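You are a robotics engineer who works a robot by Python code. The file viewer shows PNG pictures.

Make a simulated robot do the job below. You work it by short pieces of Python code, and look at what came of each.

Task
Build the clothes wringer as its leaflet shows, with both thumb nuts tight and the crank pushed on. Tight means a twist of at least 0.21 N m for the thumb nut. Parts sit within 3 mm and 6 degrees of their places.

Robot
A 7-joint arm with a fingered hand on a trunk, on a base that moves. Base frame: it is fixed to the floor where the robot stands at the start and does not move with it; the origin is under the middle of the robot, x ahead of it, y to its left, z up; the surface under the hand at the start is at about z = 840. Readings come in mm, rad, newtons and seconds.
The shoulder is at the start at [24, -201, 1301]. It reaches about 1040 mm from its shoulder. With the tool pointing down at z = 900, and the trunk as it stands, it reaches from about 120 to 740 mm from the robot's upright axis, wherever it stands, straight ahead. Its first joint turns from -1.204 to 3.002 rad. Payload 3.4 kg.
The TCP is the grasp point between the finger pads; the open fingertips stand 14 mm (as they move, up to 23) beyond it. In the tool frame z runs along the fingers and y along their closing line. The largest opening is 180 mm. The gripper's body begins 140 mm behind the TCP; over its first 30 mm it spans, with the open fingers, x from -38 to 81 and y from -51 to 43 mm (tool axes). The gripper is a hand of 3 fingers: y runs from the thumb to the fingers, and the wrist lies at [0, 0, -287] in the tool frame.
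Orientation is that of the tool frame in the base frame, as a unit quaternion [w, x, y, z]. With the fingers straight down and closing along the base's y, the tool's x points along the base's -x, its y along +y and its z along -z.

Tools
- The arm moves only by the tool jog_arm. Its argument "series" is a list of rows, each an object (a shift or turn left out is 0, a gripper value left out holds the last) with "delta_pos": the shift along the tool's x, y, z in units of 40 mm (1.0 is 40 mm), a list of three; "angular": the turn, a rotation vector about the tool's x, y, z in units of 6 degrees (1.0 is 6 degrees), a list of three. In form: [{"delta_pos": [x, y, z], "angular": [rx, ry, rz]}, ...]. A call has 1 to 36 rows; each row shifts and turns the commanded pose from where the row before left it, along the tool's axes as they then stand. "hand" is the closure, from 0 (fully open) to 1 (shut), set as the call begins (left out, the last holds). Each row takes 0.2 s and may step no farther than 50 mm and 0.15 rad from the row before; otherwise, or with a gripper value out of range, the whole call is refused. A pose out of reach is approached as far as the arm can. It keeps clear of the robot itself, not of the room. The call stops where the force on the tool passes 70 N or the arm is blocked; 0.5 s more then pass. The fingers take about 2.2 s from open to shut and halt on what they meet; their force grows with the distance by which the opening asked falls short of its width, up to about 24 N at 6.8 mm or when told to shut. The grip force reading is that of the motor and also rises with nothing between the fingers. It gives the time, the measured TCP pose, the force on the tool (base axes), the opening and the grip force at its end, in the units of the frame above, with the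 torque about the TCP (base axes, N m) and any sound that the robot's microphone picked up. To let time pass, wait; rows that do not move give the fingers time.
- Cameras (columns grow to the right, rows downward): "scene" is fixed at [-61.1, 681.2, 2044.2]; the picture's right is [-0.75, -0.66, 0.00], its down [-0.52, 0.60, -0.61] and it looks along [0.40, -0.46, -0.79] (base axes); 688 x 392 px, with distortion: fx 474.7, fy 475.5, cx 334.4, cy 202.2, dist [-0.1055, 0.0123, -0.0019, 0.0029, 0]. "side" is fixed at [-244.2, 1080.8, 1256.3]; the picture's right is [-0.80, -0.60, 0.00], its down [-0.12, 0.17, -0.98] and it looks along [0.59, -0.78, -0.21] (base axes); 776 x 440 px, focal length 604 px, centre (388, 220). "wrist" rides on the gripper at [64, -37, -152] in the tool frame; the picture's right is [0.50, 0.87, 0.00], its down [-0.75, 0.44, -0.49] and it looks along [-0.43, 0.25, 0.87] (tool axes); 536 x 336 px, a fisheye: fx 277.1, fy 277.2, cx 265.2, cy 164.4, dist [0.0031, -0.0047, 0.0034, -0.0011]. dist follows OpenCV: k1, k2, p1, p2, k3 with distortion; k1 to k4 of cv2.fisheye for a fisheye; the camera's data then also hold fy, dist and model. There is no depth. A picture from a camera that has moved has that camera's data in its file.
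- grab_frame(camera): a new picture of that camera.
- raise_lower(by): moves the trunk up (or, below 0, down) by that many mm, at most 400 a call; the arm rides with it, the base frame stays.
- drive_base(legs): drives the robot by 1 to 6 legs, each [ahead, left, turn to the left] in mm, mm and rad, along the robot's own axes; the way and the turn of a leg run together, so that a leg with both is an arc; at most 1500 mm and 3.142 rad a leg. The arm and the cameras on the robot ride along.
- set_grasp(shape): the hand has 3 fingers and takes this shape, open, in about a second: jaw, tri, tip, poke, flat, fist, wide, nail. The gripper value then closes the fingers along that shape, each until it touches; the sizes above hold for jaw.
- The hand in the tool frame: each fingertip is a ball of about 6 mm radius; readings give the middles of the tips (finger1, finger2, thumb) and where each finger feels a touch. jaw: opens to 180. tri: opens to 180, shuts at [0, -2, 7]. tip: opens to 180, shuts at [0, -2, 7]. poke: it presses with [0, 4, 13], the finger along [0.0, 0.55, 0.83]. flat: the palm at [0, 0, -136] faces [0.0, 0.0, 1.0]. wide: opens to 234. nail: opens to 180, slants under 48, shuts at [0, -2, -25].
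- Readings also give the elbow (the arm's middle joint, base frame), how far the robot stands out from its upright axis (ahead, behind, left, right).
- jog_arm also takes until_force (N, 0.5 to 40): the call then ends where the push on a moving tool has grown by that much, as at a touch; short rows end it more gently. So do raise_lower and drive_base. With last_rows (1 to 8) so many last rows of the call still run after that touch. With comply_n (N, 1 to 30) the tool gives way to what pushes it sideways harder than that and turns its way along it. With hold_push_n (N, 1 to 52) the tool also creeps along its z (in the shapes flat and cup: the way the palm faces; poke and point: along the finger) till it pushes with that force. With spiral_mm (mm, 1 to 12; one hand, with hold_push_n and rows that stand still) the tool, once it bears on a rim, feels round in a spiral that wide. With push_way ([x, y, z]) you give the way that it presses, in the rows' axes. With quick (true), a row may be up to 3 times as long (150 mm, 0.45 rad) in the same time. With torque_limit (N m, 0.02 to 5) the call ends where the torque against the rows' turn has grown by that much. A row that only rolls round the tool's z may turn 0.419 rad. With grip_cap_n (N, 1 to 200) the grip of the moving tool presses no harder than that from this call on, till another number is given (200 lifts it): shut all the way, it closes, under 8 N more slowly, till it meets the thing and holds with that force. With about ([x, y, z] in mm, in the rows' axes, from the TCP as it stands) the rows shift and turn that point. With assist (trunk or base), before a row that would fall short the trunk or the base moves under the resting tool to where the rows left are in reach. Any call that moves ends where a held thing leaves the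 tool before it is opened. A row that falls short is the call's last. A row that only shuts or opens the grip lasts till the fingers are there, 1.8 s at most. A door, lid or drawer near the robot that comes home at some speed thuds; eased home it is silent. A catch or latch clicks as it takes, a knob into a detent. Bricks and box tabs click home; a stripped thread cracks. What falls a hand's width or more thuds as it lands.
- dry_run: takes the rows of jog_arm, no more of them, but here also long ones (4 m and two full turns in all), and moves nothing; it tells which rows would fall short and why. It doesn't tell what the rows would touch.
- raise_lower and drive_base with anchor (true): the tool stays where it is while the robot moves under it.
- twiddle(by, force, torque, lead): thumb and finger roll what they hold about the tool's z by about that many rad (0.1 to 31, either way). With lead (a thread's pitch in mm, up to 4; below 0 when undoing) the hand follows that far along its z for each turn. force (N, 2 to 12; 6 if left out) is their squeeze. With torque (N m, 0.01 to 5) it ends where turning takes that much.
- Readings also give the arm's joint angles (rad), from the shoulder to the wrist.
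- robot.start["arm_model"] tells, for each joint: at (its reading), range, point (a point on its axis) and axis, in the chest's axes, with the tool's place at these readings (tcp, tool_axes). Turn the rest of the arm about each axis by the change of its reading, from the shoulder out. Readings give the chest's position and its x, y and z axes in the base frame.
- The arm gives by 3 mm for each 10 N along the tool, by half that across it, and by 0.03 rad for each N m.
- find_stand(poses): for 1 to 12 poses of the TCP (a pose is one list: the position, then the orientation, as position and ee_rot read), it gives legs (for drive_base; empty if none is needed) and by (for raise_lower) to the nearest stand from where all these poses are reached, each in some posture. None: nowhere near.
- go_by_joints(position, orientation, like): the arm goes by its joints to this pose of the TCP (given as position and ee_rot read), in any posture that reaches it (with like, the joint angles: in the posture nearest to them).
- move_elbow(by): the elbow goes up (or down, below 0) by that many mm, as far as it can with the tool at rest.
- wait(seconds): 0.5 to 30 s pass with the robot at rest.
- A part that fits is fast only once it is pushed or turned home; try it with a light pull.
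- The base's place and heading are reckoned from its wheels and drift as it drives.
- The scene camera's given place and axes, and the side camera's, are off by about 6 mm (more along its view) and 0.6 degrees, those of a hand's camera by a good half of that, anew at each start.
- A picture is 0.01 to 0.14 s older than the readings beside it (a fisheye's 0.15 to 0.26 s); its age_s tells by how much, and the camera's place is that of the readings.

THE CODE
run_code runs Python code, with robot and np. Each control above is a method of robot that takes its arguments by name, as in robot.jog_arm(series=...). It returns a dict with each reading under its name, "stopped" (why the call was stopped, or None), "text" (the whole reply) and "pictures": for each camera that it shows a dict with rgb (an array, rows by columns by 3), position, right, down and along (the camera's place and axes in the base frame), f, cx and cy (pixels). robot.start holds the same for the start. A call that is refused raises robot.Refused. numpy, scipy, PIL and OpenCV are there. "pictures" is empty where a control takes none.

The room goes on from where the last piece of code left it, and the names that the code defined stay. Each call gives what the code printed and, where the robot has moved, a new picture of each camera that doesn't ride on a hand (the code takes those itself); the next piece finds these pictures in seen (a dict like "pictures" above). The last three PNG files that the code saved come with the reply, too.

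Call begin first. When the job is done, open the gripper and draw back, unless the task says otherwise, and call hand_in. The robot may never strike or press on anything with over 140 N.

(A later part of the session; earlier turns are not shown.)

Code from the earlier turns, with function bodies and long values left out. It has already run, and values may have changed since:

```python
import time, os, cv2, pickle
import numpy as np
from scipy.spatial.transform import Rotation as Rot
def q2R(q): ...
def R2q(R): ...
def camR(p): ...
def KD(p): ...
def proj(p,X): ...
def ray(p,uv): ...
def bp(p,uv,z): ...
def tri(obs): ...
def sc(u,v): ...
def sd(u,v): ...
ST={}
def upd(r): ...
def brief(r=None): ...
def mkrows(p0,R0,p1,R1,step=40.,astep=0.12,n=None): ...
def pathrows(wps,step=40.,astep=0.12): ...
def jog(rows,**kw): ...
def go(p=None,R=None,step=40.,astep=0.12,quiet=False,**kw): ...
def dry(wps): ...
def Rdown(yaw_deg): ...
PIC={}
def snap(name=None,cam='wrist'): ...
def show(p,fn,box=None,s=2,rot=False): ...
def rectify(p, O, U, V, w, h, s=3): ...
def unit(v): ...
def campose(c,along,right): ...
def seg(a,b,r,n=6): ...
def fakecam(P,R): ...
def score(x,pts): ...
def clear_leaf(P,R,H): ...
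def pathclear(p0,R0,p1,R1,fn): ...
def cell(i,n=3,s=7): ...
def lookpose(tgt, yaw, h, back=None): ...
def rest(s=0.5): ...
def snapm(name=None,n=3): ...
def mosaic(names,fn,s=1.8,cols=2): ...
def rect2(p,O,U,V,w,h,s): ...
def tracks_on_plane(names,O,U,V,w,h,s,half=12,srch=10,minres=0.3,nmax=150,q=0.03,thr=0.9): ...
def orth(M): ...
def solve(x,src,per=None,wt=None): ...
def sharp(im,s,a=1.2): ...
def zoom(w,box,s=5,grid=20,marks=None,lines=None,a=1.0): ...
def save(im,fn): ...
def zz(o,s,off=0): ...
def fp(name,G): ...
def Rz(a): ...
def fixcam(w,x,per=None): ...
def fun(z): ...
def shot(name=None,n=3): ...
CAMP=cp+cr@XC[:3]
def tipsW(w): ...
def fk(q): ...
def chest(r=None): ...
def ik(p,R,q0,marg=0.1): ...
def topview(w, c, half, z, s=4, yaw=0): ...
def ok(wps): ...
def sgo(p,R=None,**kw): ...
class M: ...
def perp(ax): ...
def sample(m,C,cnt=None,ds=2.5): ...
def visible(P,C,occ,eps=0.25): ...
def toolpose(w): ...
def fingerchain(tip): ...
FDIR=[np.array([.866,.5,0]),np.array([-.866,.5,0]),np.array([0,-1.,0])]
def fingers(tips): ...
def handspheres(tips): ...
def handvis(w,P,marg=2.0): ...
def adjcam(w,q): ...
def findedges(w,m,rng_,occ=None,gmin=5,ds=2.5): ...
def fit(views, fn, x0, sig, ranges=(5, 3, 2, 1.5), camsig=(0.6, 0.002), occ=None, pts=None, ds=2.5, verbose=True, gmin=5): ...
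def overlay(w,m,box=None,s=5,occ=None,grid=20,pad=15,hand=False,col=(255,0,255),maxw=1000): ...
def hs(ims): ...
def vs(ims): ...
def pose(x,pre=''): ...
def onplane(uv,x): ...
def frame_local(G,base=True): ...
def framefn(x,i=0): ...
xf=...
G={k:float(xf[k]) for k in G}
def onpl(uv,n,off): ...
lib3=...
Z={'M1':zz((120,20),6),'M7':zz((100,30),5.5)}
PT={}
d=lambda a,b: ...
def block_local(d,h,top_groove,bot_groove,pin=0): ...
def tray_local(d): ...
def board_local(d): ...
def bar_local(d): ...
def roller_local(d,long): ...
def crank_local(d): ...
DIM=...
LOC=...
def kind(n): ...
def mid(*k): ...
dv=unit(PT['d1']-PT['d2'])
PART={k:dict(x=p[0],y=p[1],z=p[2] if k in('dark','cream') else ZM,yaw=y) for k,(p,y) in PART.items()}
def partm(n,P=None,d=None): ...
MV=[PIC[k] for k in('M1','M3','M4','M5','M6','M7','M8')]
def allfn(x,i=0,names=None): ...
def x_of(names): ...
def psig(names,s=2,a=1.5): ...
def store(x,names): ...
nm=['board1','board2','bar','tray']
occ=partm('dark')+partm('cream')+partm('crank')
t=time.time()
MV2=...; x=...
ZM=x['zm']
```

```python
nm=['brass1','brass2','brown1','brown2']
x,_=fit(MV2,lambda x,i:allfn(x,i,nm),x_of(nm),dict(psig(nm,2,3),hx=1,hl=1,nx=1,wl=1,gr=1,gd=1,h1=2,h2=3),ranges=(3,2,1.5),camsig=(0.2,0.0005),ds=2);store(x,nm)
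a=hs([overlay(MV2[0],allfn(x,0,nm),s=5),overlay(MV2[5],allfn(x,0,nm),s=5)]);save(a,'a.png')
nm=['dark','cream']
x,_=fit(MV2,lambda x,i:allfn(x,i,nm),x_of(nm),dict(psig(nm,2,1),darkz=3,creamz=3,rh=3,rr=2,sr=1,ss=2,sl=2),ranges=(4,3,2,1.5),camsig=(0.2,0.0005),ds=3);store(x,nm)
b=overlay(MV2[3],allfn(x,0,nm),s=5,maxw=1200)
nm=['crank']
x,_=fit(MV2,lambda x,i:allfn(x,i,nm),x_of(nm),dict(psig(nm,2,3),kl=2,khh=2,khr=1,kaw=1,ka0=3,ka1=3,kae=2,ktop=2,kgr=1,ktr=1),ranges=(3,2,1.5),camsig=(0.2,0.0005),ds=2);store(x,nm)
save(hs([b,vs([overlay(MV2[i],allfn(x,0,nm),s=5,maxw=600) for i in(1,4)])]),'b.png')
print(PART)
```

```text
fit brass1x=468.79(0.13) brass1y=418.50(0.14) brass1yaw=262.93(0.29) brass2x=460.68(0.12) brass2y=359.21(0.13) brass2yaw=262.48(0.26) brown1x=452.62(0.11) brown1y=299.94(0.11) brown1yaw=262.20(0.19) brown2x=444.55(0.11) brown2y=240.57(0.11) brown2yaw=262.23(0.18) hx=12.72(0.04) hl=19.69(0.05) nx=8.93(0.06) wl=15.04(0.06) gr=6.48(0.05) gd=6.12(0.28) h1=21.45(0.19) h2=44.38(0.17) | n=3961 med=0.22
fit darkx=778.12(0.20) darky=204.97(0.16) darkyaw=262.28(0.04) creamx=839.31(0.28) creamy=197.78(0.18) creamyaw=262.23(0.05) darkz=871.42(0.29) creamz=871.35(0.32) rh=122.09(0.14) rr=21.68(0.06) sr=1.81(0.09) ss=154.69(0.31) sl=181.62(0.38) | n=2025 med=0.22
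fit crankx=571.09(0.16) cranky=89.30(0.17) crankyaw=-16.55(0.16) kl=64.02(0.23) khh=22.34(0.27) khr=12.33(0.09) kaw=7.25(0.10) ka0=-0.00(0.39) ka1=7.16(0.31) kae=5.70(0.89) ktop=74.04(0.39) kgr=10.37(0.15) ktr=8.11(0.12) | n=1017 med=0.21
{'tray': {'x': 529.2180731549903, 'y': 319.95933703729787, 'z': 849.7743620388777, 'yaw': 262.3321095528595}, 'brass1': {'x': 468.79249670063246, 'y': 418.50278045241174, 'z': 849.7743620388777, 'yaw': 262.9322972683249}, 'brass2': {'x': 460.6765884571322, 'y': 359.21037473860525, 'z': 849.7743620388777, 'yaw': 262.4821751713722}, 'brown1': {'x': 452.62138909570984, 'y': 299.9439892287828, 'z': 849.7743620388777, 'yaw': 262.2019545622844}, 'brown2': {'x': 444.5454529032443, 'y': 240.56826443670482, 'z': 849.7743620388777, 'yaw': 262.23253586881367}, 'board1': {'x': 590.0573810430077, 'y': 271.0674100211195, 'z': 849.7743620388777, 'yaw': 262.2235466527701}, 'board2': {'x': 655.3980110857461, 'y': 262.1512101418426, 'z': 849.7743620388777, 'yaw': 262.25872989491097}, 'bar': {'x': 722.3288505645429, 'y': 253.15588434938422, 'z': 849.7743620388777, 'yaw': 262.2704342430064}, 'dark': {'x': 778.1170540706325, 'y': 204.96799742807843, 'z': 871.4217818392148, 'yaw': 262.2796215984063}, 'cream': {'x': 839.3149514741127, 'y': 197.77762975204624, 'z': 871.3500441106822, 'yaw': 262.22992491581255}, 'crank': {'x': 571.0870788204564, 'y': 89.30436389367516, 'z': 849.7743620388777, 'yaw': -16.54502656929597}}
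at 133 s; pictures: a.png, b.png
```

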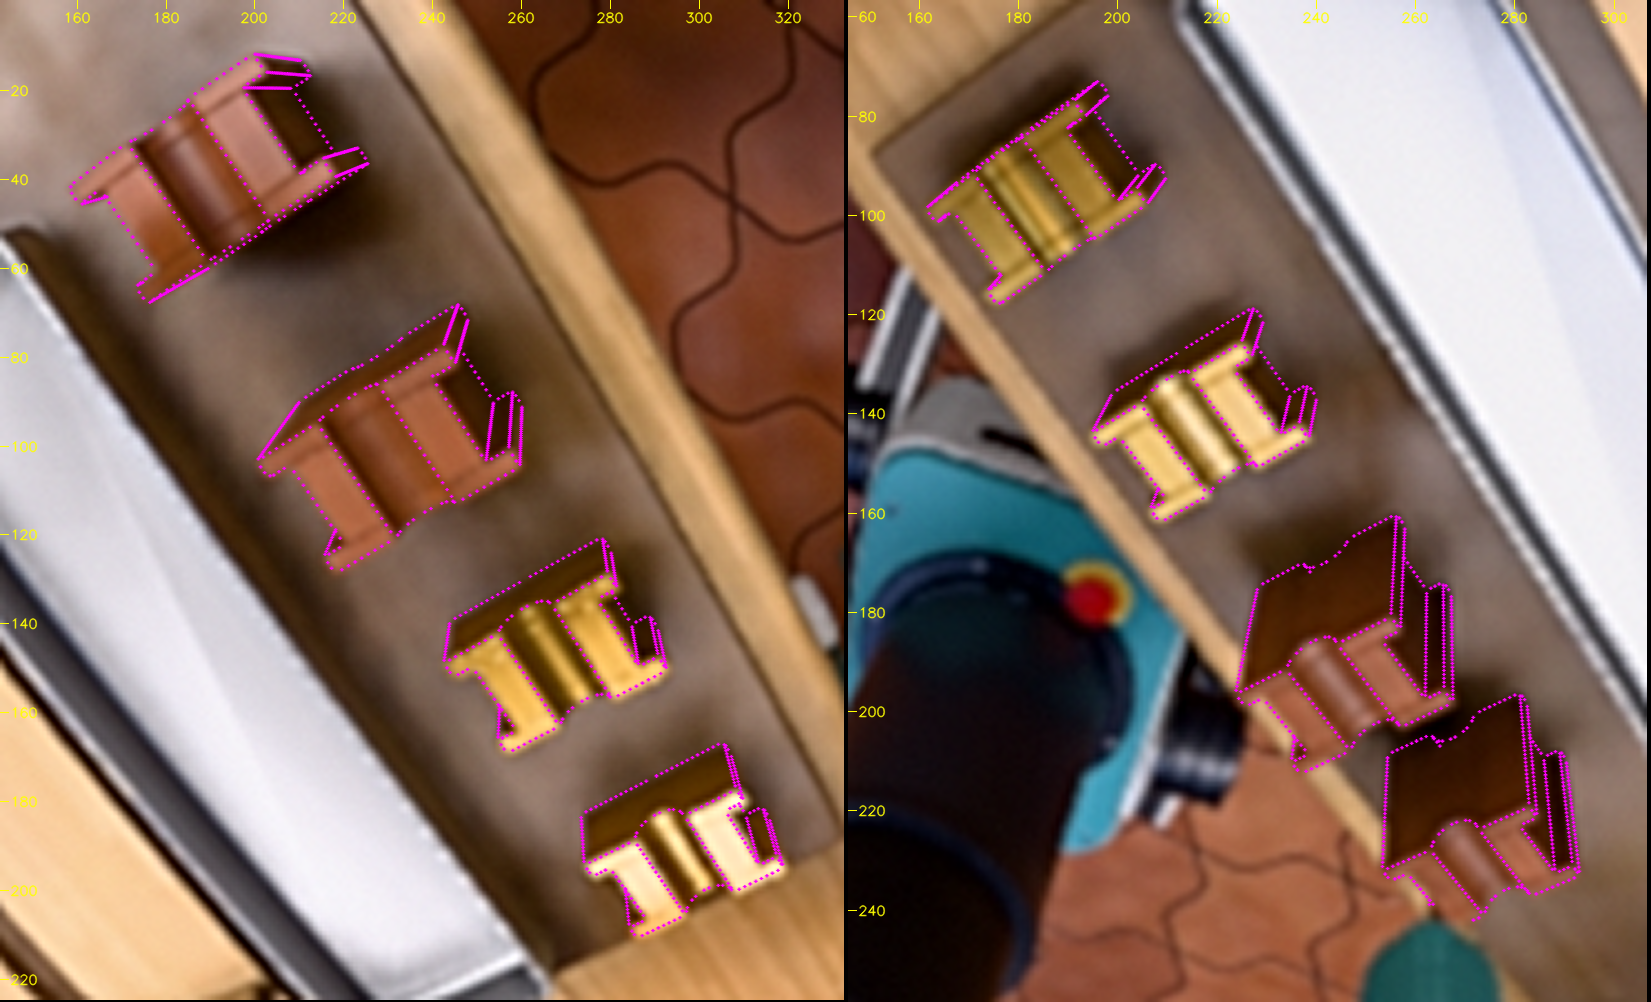

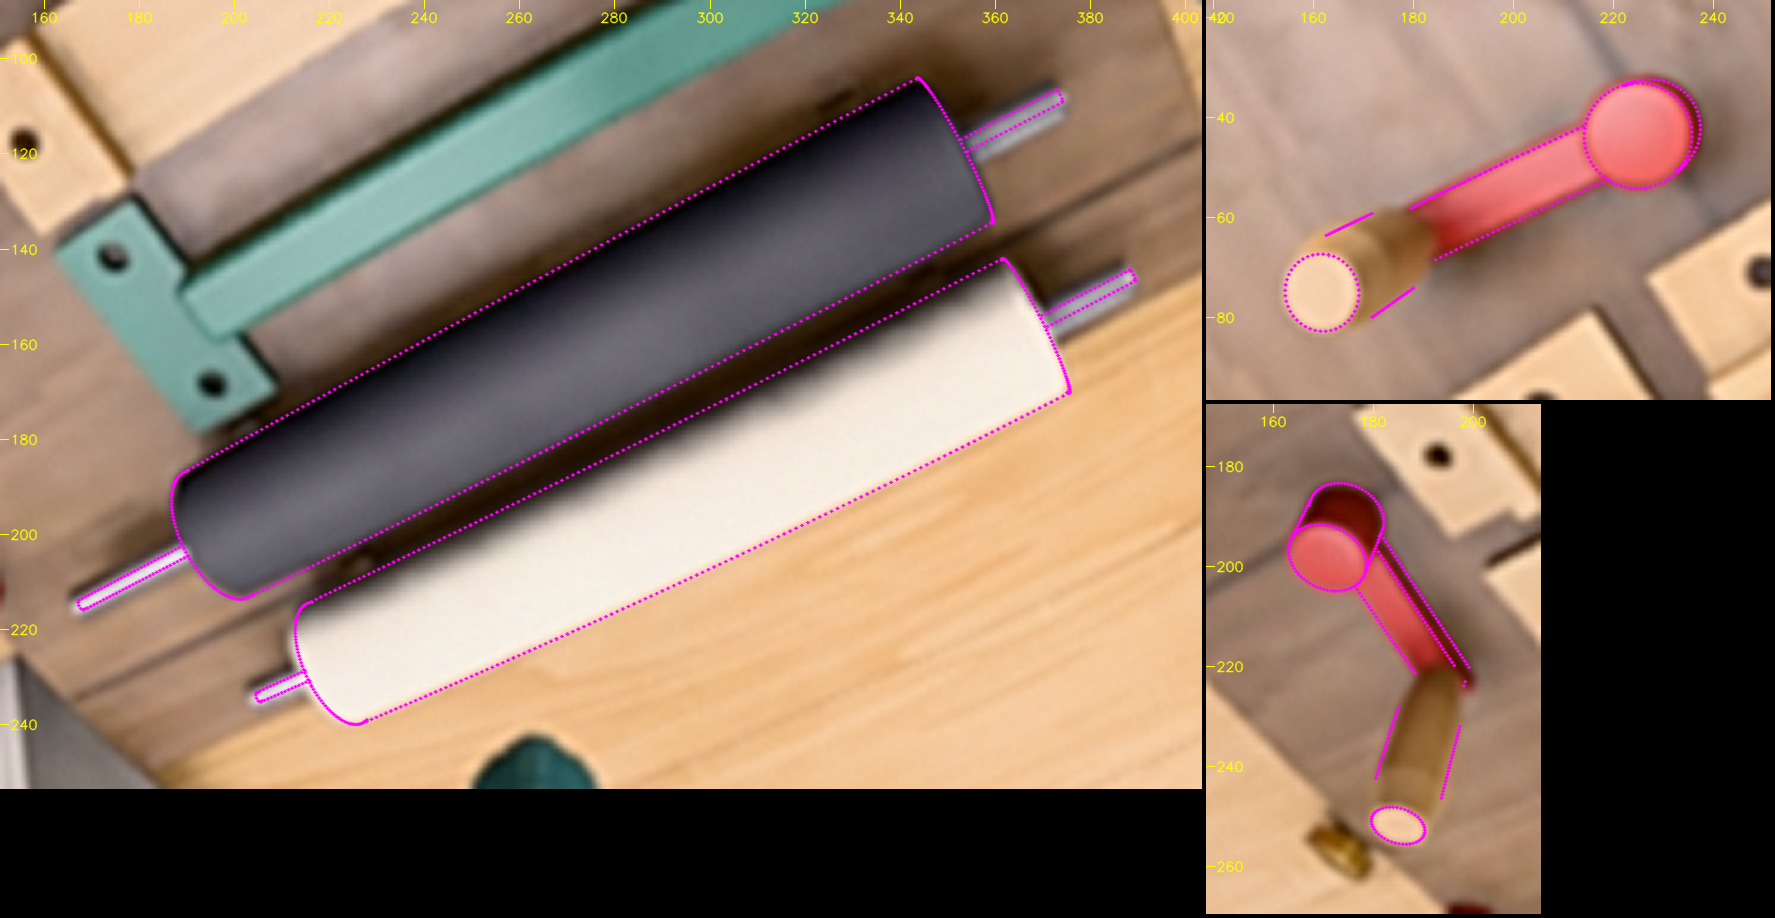

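```python
DIM['sr']=5.5
def via(*wps,step=40,astep=0.12,**kw):
    # waypoints (p,R) in one go, checked first
    if not ok(list(wps)): raise Exception('unreachable')
    r=jog(pathrows(list(wps),step,astep),**kw)
    if r['stopped']: brief(r); raise Exception('stopped')
    return r
via(([580,150,1100],Rdown(-30)),([560,-150,1110],Rdown(0)))
FC=np.array([507,-350,960.]);NV=[]
for yaw in (-3,-63,57,117,177):
    p,R=lookpose(FC,yaw,1100)
    try: sgo(p,R);NV.append(shot('G%d'%yaw));print(yaw,ST['r']['joint angles'],ST['r']['elbow'],ST['r']['chest position'])
    except Exception as e: print(yaw,e)
FRM=dict(fx=xf['fx'],fy=xf['fy'],fyaw=xf['fyaw'],fz=0.)
x,ws=fit(NV,framefn,dict(G,**FRM),dict(fx=6,fy=6,fyaw=1,fz=2),ranges=(9,6,4,3,2,1.5),ds=4)
for w,w2 in zip(NV,ws): print(toolpose(w2)[0]-toolpose(w)[0],toolpose(w2)[0]-w['tcp'])
save(hs([overlay(ws[0],framefn(x),s=4),overlay(ws[-1],framefn(x),s=4)]),'a.png')
```

```text
-3 [1.546, 2.251, -1.332, 2.231, 1.717, -1.724, 0.569] [107.6, -348.7, 1333.3] [23.4, 192.7, 1317.5]
-63 [1.45, 2.028, -1.265, 1.984, 1.691, -1.721, 1.597] [197.5, -342.9, 1336.7] [23.7, 192.6, 1310.0]
57 [1.557, 2.412, -1.309, 2.14, 1.716, -1.759, -0.724] [48.9, -341.3, 1321.7] [22.7, 192.9, 1304.3]
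117 [1.475, 2.281, -1.306, 1.808, 1.672, -1.728, -1.979] [98.8, -345.6, 1334.3] [23.6, 192.2, 1299.7]
DRY: would fall short: row 4 (row 4: joint 7 at its end (1 is at the shoulder); short by 3.0 mm and 0.035 rad; another posture of the arm reaches the last pose; with assist the robot looks for a place from which the rows are in reach)
177 unreachable
fit fx=508.94(0.32) fy=-348.96(0.32) fyaw=207.01(0.06) fz=0.43(0.33) | n=3124 med=0.24
[-0.42 -0.    0.34] [-0.11  0.36  0.98]
[-0.35  0.38 -0.21] [ 0.06 -0.27 -0.07]
[ 0.07 -0.1   0.1 ] [ 0.52  0.49 -0.35]
[ 0.69 -0.28 -0.27] [ 0.04 -0.45  0.56]
at 151 s; pictures: scene, side, a.png
```

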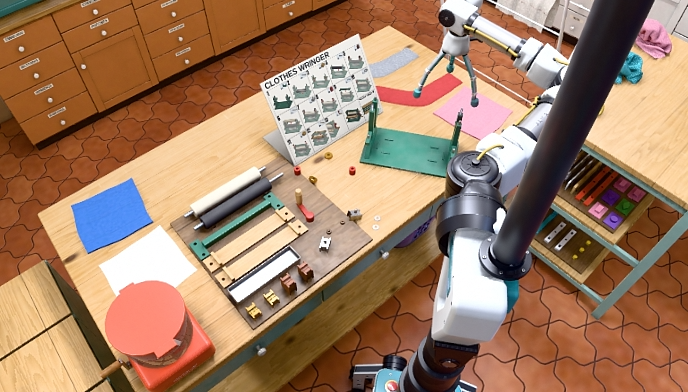

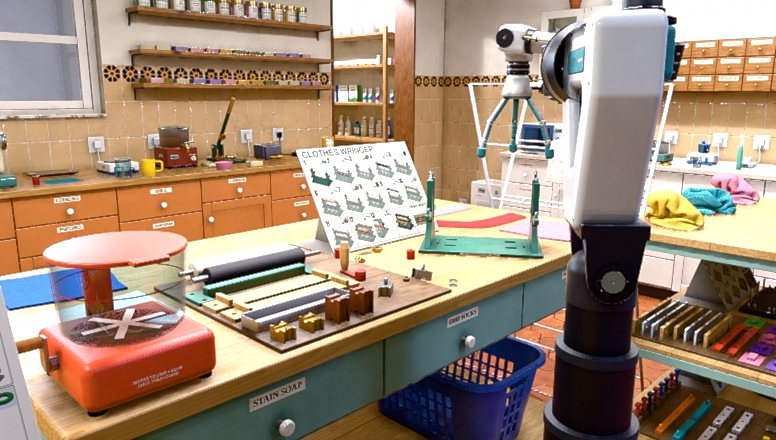

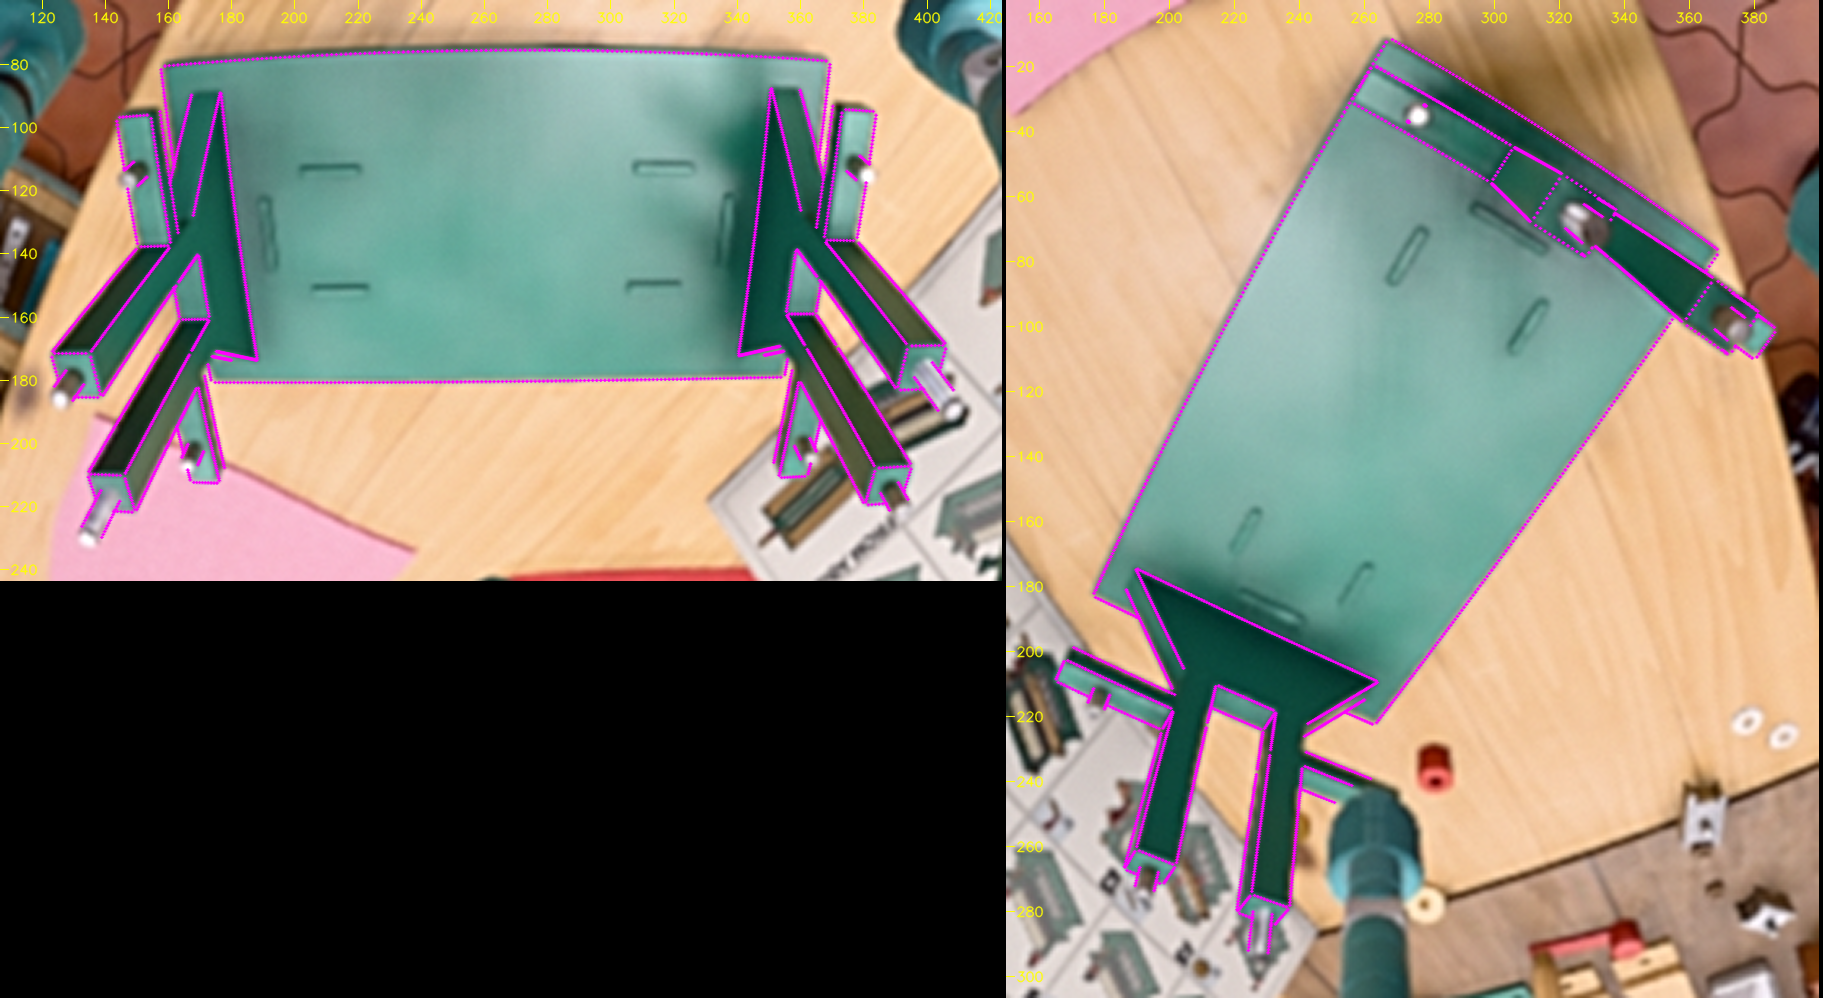

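```python
FRM={k:float(x[k]) for k in FRM}
def FW(p): return Rz(FRM['fyaw'])@np.array(p,float)+[FRM['fx'],FRM['fy'],FRM['fz']]
def FI(p): return Rz(FRM['fyaw']).T@(np.array(p,float)-[FRM['fx'],FRM['fy'],FRM['fz']])
def framem(): return framefn(dict(G,**FRM))
def hval(r): return float(np.clip(1-(2*r-12)/180.,0,1))
def seth(r=None,h=None,**kw):
    rr=jog([{}]*1,hand=hval(r) if h is None else h,**kw);return rest()
def rerr(R0,R1): return Rot.from_matrix(R1@R0.T).as_rotvec()
def fine(p,R=None,tol=0.9,n=2,**kw):
    R=ST['R'] if R is None else R;p=np.array(p,float)
    sgo(p,R,**kw)
    for i in range(n):
        if ST['r']['stopped']: break
        if np.linalg.norm(ST['p']-p)<tol and np.linalg.norm(rerr(ST['R'],R))<0.007: break
        go(p,R,quiet=True,**kw)
def rel(d,rv=(0,0,0),n=None,step=10,**kw):
    # shift d and turn rv, both in the base frame
    r=jog(mkrows(ST['p'],ST['R'],ST['p']+np.array(d,float),Rot.from_rotvec(rv).as_matrix()@ST['R'],step,0.06,n),**kw);return r
def yawof(R): return float(np.degrees(np.arctan2(R[1,1],R[0,1])))
via(([560,-200,1110],Rdown(30)),([580,150,1100],Rdown(-8)),([530,310,980],Rdown(-7.7)))
seth(53,grip_cap_n=10);print(ST['r']['fingertips'])
R=Rdown(PART['tray']['yaw']+90);c=np.array([PART['tray']['x'],PART['tray']['y'],0])
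gp=c+R[:,1]*11.3+[0,0,ZM+15.5+7]
fine(gp+[0,0,50],R);w=shot('t0');brief()
nm=['tray','board1','brown1','brass2']
sc_=allfn(x_of(nm),0,nm)
_,(w2,)=fit([w],lambda x,i:sc_,{},{},camsig=(1.5,0.003));print(toolpose(w2)[0]-gp,rerr(R,toolpose(w2)[1]))
save(overlay(w2,sc_,box=(80,20,460,300),s=4),'a.png')
```

```text
[[45.6, 26.4, 6.9], [-45.4, 27.5, 7.1], [0.1, -54.2, 6.5]]
t=162.5 p=[540.3, 318.7, 922.6] z=[ 0. -0. -1.] y=[ 0.99 -0.13  0.  ] F=[0.3, -0.5, 0.2] T=[-0.03, -0.01, -0.01] w=94.0 ff=0.0 {'mean force': [0.31, -0.05, -0.07]}
fit  | n=933 med=0.26
[-0.   -0.18 49.3 ] [-0.   -0.01  0.01]
at 162 s; pictures: scene, side, a.png
```

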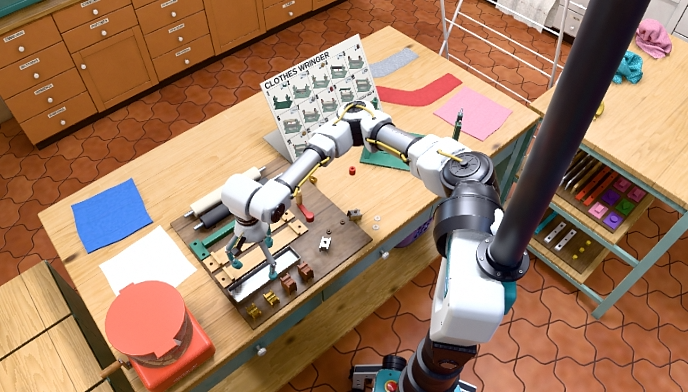

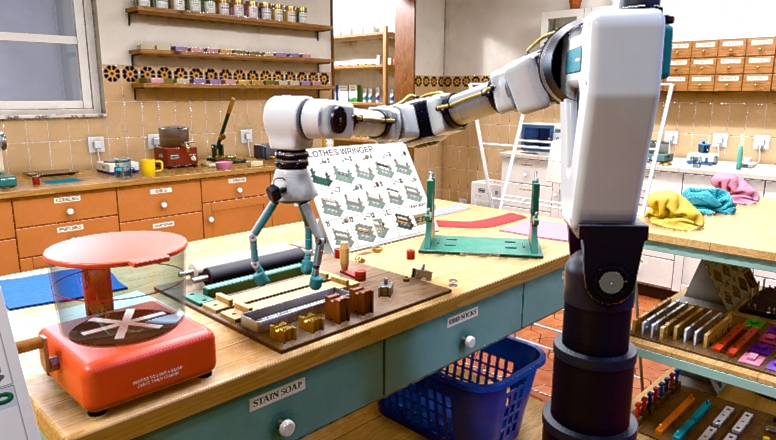

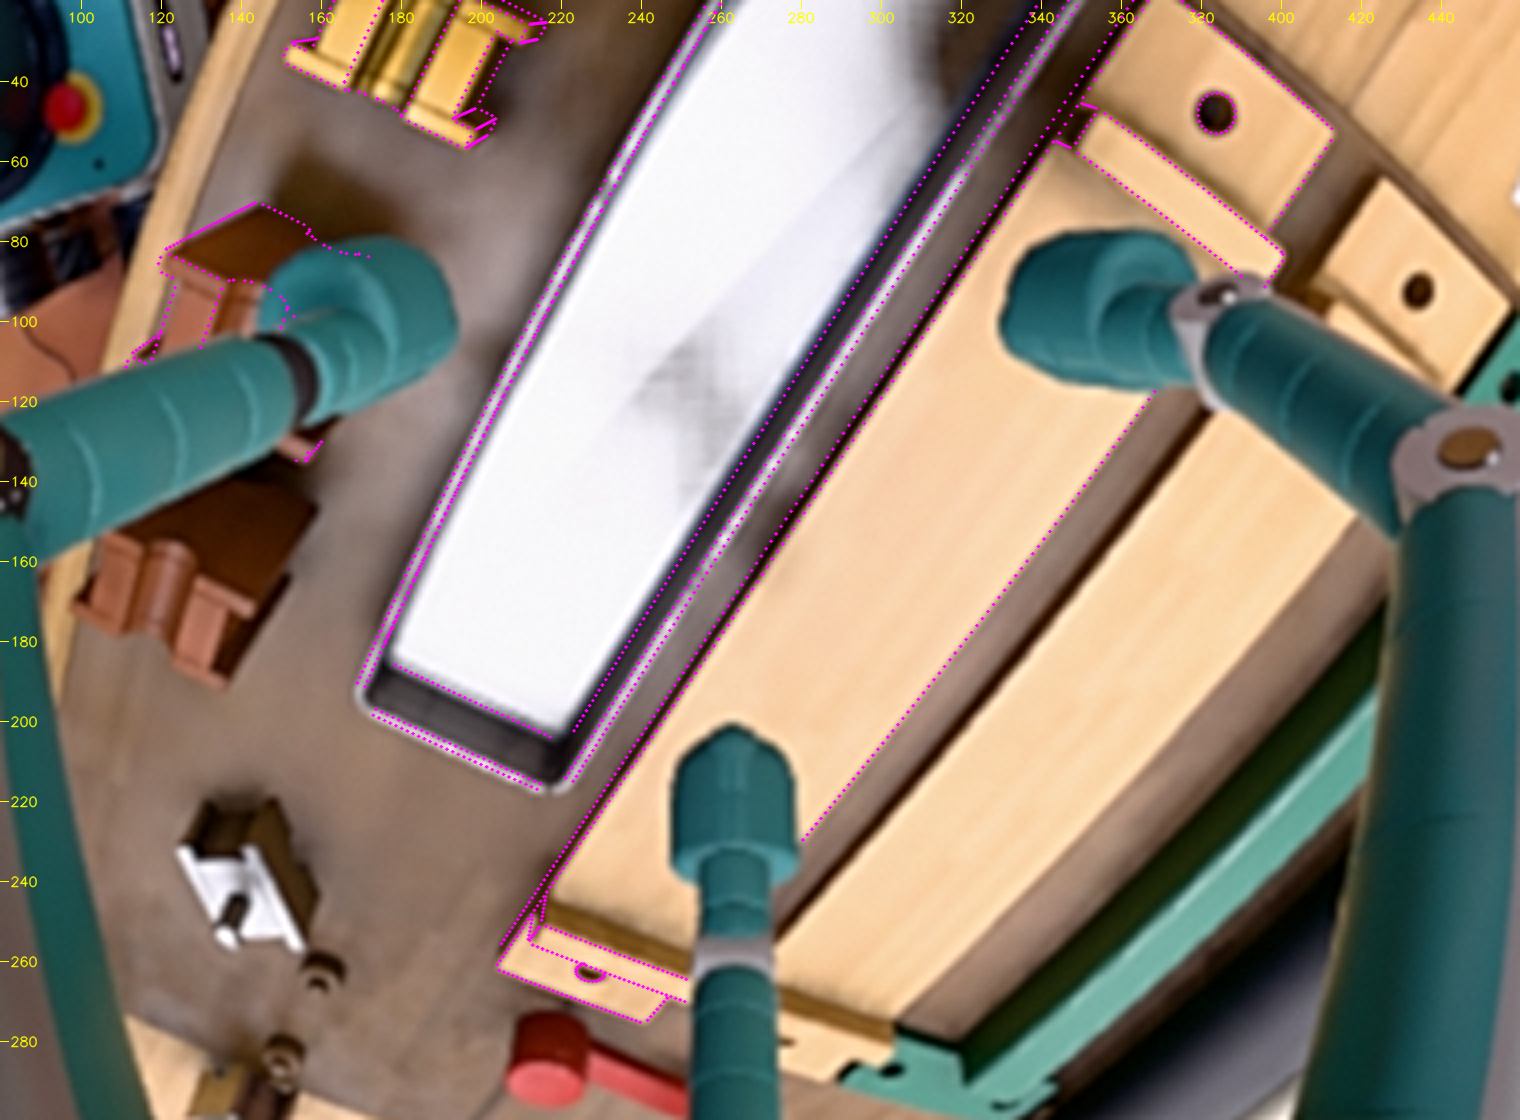

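```python
lib3=lib3.replace("((0,6.5),(4,10),(8,11.5),(13,12),(16,11))]","((0,6.5),(4,10),(8,11.5),(13,12),(16,11))]+[np.r_[t+u*s+unit([t[0],t[1],0])*6,11.5] for s in (4,10,15)]");open('lib3.py','w').write(lib3);exec(lib3)
seth(60)
r=go(gp,R,step=10,until_force=3)
if not r['stopped']:
    r=jog([{}]*12,hand=hval(25),grip_cap_n=10);brief();print(r['text'])
    w=shot('t1');save(zoom(w,(80,20,460,300),4,marks=tipsW(w)),'a.png')
```

```text
t=166.4 p=[539.8, 317.9, 872.5] z=[ 0. -0. -1.] y=[ 0.99 -0.14  0.  ] F=[-0.3, 0.1, 1.5] T=[-0.04, -0.03, 0.03] w=106.8 ff=0.1 {'touch': [[53.7, 32.6, 13.3], [-53.3, 33.2, 13.4], None], "joints allow a turn about the tool's z of": [1.222, -4.887]}
t=169.5 p=[539.0, 317.4, 871.0] z=[ 0. -0. -1.] y=[ 0.99 -0.14  0.  ] F=[-0.4, 0.6, 0.3] T=[0.01, 0.01, -0.05] w=66.6 ff=10.5 {'mean force': [-0.04, -0.13, 0.36], 'touch': [[28.5, 12.6, 6.4], [-25.3, 13.0, 7.2], [-0.4, -42.8, 7.2]], "joints allow a turn about the tool's z of": [1.222, -4.887]}
clock: 169.5
position: [539.0, 317.4, 871.0]
ee_rot: [0.001, 0.754, 0.656, 0.001]
contact_force: [-0.4, 0.6, 0.3]
mean force: [-0.04, -0.13, 0.36]
wrist_torque: [0.01, 0.01, -0.05]
width: 66.6
finger_force: 10.5
shape: jaw
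fingertips: [[28.8, 16.4, 7.0], [-24.4, 16.8, 7.0], [-1.1, -46.5, 6.9]]
touch: [[28.5, 12.6, 6.4], [-25.3, 13.0, 7.2], [-0.4, -42.8, 7.2]]
joint angles: [1.117, 0.782, -1.396, 2.009, 1.201, -1.567, 1.862]
elbow: [492.7, -45.8, 1175.0]
joints allow a turn about the tool's z of: [1.222, -4.887]
trunk travel left (down, up): [-409.0, 134.0]
robot x, y, heading: [15.3, 200.1, 0.523]
stands out: [587.0, 287.0, 251.0, 528.0]
chest position: [25.4, 197.7, 1302.1]
chest axes: [[0.8656, 0.5005, -0.0154], [-0.5005, 0.8657, 0.0042], [0.0154, 0.0041, 0.9999]]
at 170 s; pictures: scene, side, a.png
```

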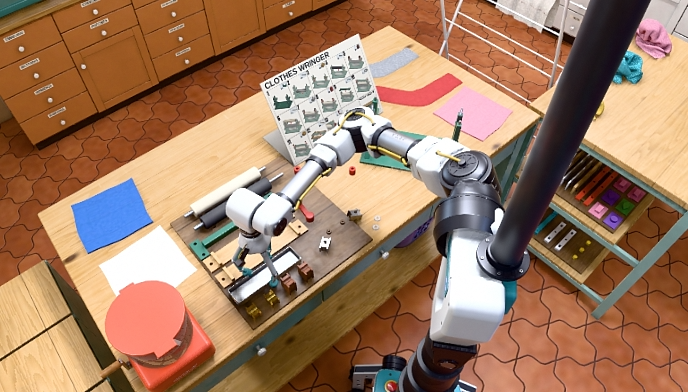

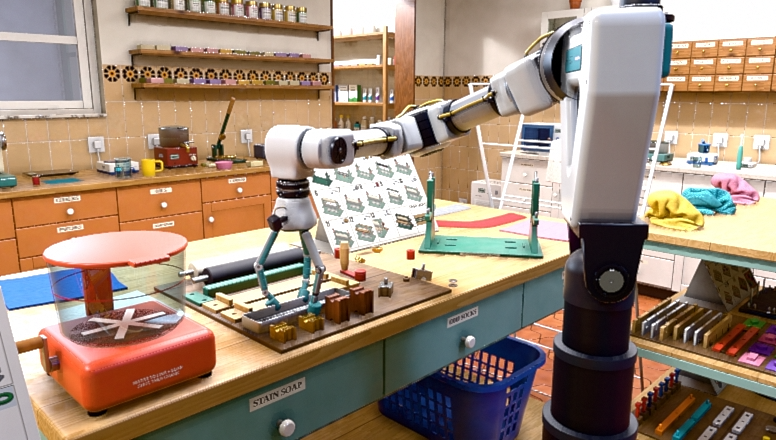

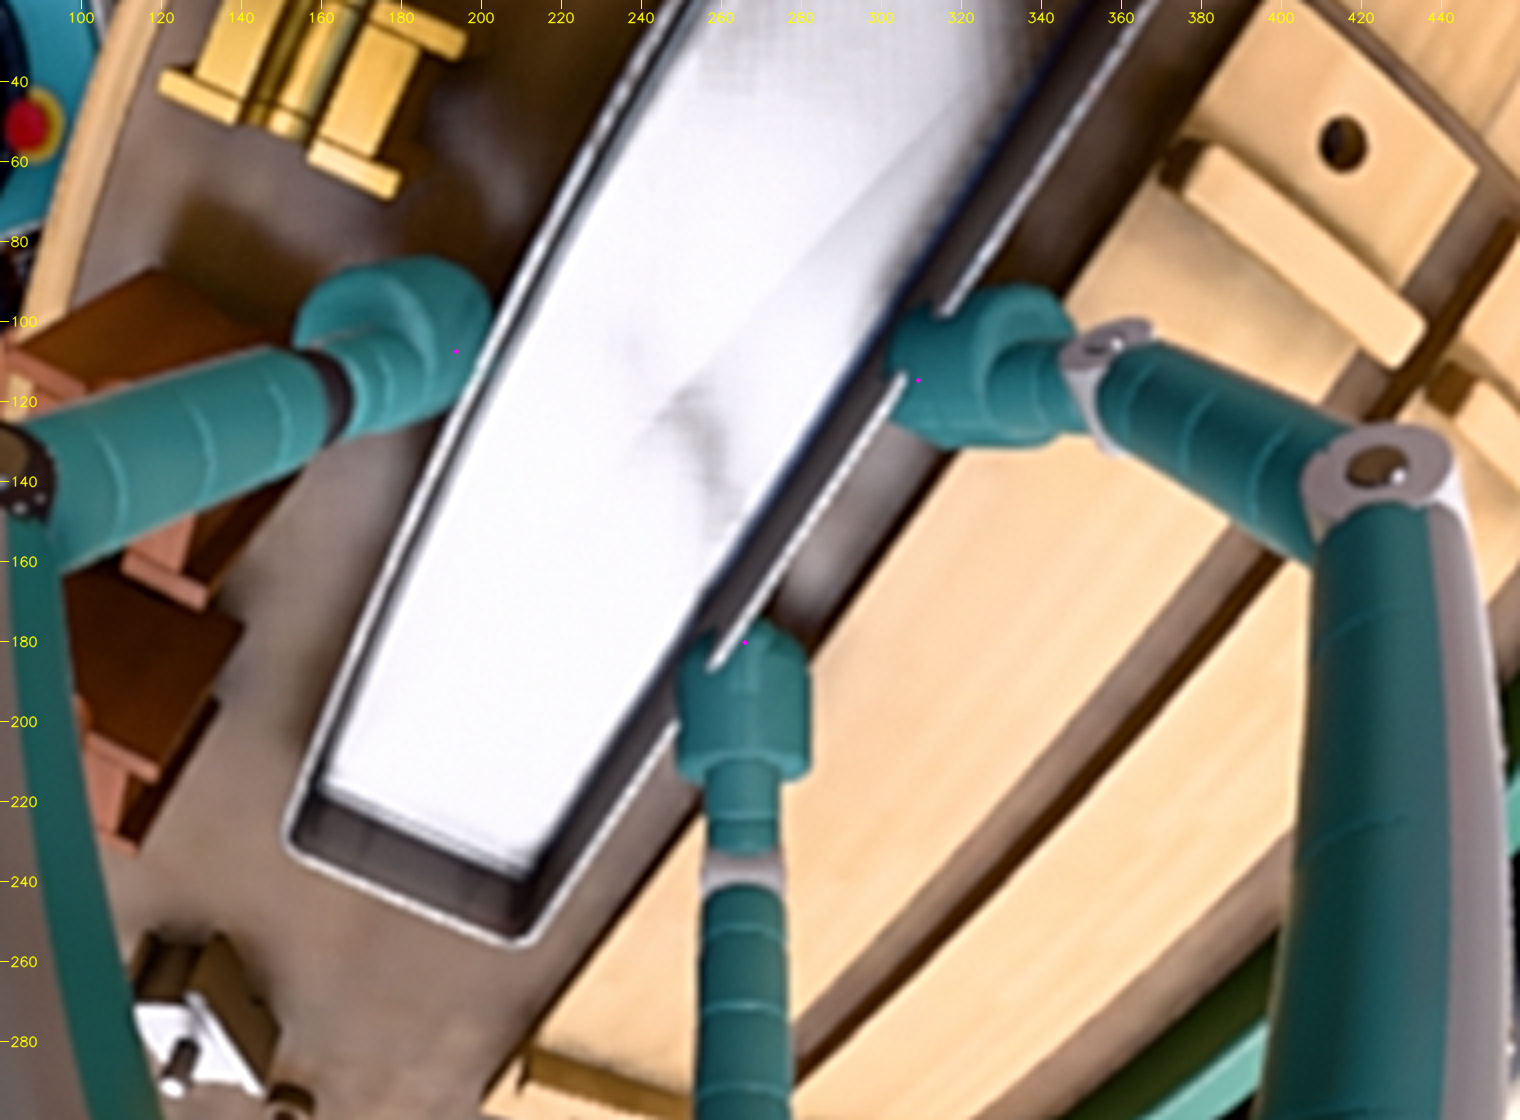

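```python
rel([0,0,24],step=8);rel([0,0,70],step=20);rest();brief();print(ST['r']['fingertips'])
def inhand(w,name,T0,sig=None,ranges=(6,4,3,2,1.5),occ=None,extra=None,verbose=True):
    # T0=(R,t): the part's pose in the tool frame; returns the refined one
    views=w if isinstance(w,list) else [w]
    def T(x): return Rot.from_rotvec(np.radians([x['a'],x['b'],x['c']])).as_matrix()@T0[0],T0[1]+[x['x'],x['y'],x['z']]
    def fn(x,i):
        p,R=toolpose(views[i]);Rt,t=T(x);return LOC[kind(name)](DIM).tf(R@Rt,p+R@t)
    x,_=fit(views,fn,dict(x=0,y=0,z=0,a=0,b=0,c=0),sig or dict(x=3,y=3,z=1.5,a=2,b=2,c=3),ranges=ranges,camsig=None,ds=2,verbose=verbose,occ=occ,pts=extra)
    return T(x),fn(x,0)
def relpose(P,w=None):
    p,R=toolpose(w) if w is not None else (ST['p'],ST['R']);Rp,t=pose(P) if isinstance(P,dict) else P;return R.T@Rp,R.T@(t-p)
T0=relpose(PART['tray'],PIC['t1']);T0=(T0[0],np.array([T0[1][0],-15,T0[1][2]]));print(T0)
w=shot('t2');TH,m=inhand(w,'tray',T0);print(TH)
save(overlay(w,m,box=(120,0,420,290),s=4),'a.png')
```

```text
t=173.0 p=[540.0, 317.1, 965.2] z=[ 0. -0. -1.] y=[ 0.99 -0.14  0.  ] F=[0.4, 0.3, -1.3] T=[-0.02, -0.02, -0.01] w=67.8 ff=10.2 {'mean force': [-0.27, -0.26, -1.32], 'touch': [[28.0, 11.5, 5.6], [-25.2, 13.2, 6.3], [0.0, -43.2, 6.9]]}
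[[28.3, 16.2, 6.0], [-25.1, 17.1, 6.5], [-1.1, -46.5, 6.9]]
(array([[-1.,  0., -0.],
       [ 0.,  1., -0.],
       [ 0., -0., -1.]]), array([  0.48, -15.  ,  22.07]))
fit x=-3.96(0.53) y=-1.17(0.05) z=-0.44(0.24) a=3.30(0.20) b=1.54(0.19) c=-0.21(0.04) | n=502 med=0.28
(array([[-1.  ,  0.01, -0.03],
       [ 0.01,  1.  ,  0.06],
       [ 0.03,  0.06, -1.  ]]), array([ -3.48, -16.17,  21.63]))
at 174 s; pictures: scene, side, a.png
```

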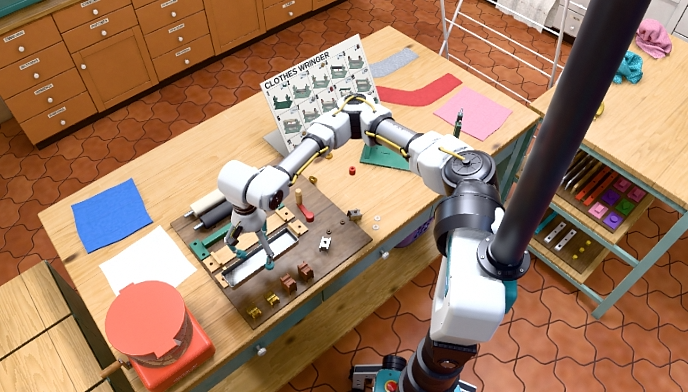

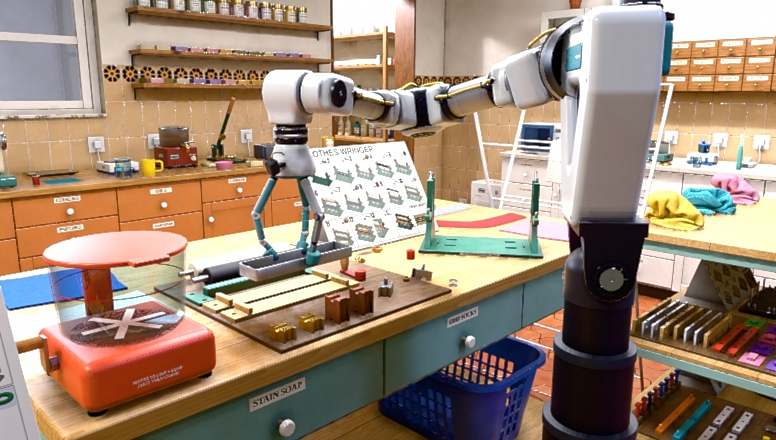

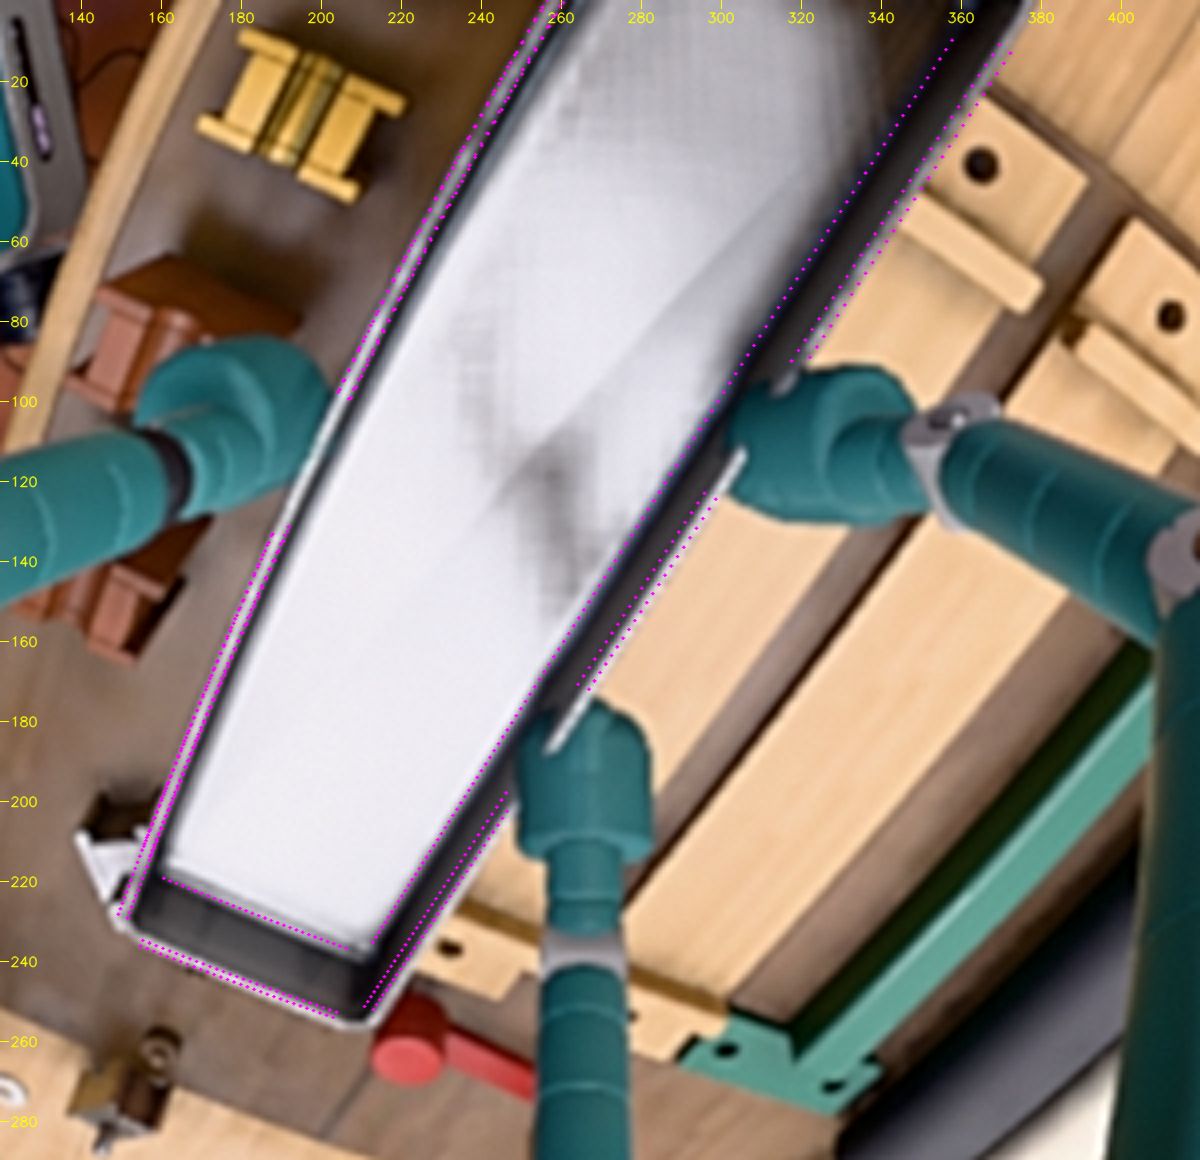

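```python
def intool(w,uv,z):
    f=fakecam(np.zeros(3),np.eye(3));return bp(f,uv,z)
f=zz((120,0),4)
for P in [(537,20),(440,205),(290,500),(200,690),(130,870),(1005,20),(830,340),(700,525),(590,690),(400,985),(150,945),(320,1017)]: print(intool(w,f(*P),1.0))
f=zz((80,20),4)
print()
for P in [(655,20),(540,245),(395,560),(295,800),(1140,20),(960,295),(850,465),(560,905),(320,868),(490,937)]: print(intool(w,f(*P),0.8))
```

```text
[ 68.08 -43.28   1.  ]
[ 39.91 -42.34   1.  ]
[ -8.99 -42.45   1.  ]
[-47.28 -43.24   1.  ]
[-92.8  -42.86   1.  ]
[102.93   9.28   1.  ]
[50.47 13.49  1.  ]
[17.14 12.6   1.  ]
[-15.42  12.61   1.  ]
[-92.28  14.02   1.  ]
[-110.25  -33.76    1.  ]
[-110.13    3.76    1.  ]

[ 55.97 -42.74   0.8 ]
[ 21.16 -41.91   0.8 ]
[-35.27 -41.2    0.8 ]
[-94.51 -41.26   0.8 ]
[91.09 12.46  0.8 ]
[43.93 12.59  0.8 ]
[13.73 12.96  0.8 ]
[-92.08  13.95   0.8 ]
[-109.6   -31.67    0.8 ]
[-108.73    5.48    0.8 ]
at 174 s; pictures: none, as the robot has not moved
```

```python
TH=(np.diag([-1.,1,-1]),np.array([-0.7,-14.8,21.5]))
def toolfor(TH,Rw,tw): R=Rw@TH[0].T;return np.array(tw)-R@TH[1],R
def heldm(w,name,TH): p,R=toolpose(w);return LOC[kind(name)](DIM).tf(R@TH[0],p+R@TH[1])
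PLACED={}
def scenem(skip=()):
    m=framem()
    for n,(Rl,tl) in PLACED.items():
        if n not in skip: m=m+LOC[kind(n)](DIM).tf(Rz(FRM['fyaw'])@Rl,FW(tl))
    return m
def locate(w,held=None,ranges=(5,3,2,1.5),sig=(1.5,0.004),verbose=True,m=None):
    m=m or scenem();occ=heldm(w,*held) if held else None
    _,(w2,)=fit([w],lambda x,i:m,{},{},camsig=sig,occ=occ,ranges=ranges,ds=2.5,verbose=verbose);return w2
def inframe(w2,TH):
    p,R=toolpose(w2);Rl=Rz(FRM['fyaw']).T@R@TH[0];return FI(p+R@TH[1]),np.degrees(Rot.from_matrix(Rl).as_rotvec())
tp,tR=toolfor(TH,Rz(FRM['fyaw']),FW([0,0,G['z0']]));print(tp,yawof(tR))
via(([560,280,1110],None),([570,50,1115],Rdown(-30)),([540,-200,1115],tR),([tp[0],tp[1],1115],tR),step=30,astep=0.08)
brief()
fine(tp+[0,0,25],tR,step=25);w=shot('t3');brief()
w2=locate(w,('tray',TH));print(inframe(w2,TH),toolpose(w2)[0]-ST['p'])
save(overlay(w2,scenem()+heldm(w2,'tray',TH),box=(60,0,480,336),s=3.5),'a.png')
```

```text
[ 516.29 -361.83  875.03] -62.99128902080159
t=180.6 p=[514.5, -360.9, 1116.2] z=[-0.   -0.01 -1.  ] y=[ 0.46 -0.89  0.  ] F=[0.0, 0.6, -0.8] T=[-0.01, 0.03, 0.05] w=67.8 ff=10.0 {'touch': [[29.8, 11.7, 6.4], [-24.5, 13.5, 6.0], [-0.3, -42.8, 6.7]], "joints allow a turn about the tool's z of": [1.571, -4.363]}
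t=185.2 p=[518.1, -362.7, 900.9] z=[-0.  0. -1.] y=[ 0.46 -0.89 -0.  ] F=[0.0, 0.0, -1.0] T=[-0.03, 0.04, -0.04] w=67.8 ff=10.5 {'mean force': [-0.17, -0.25, -1.0], 'touch': [[29.5, 12.0, 6.2], [-24.5, 13.9, 5.7], [-0.1, -43.2, 6.8]]}
fit  | n=400 med=0.31
(array([ -1.95,  -0.12, 876.81]), array([ 0.14, -0.2 , -0.17])) [-0.12  1.92 -2.12]
at 185 s; pictures: scene, side, a.png
```

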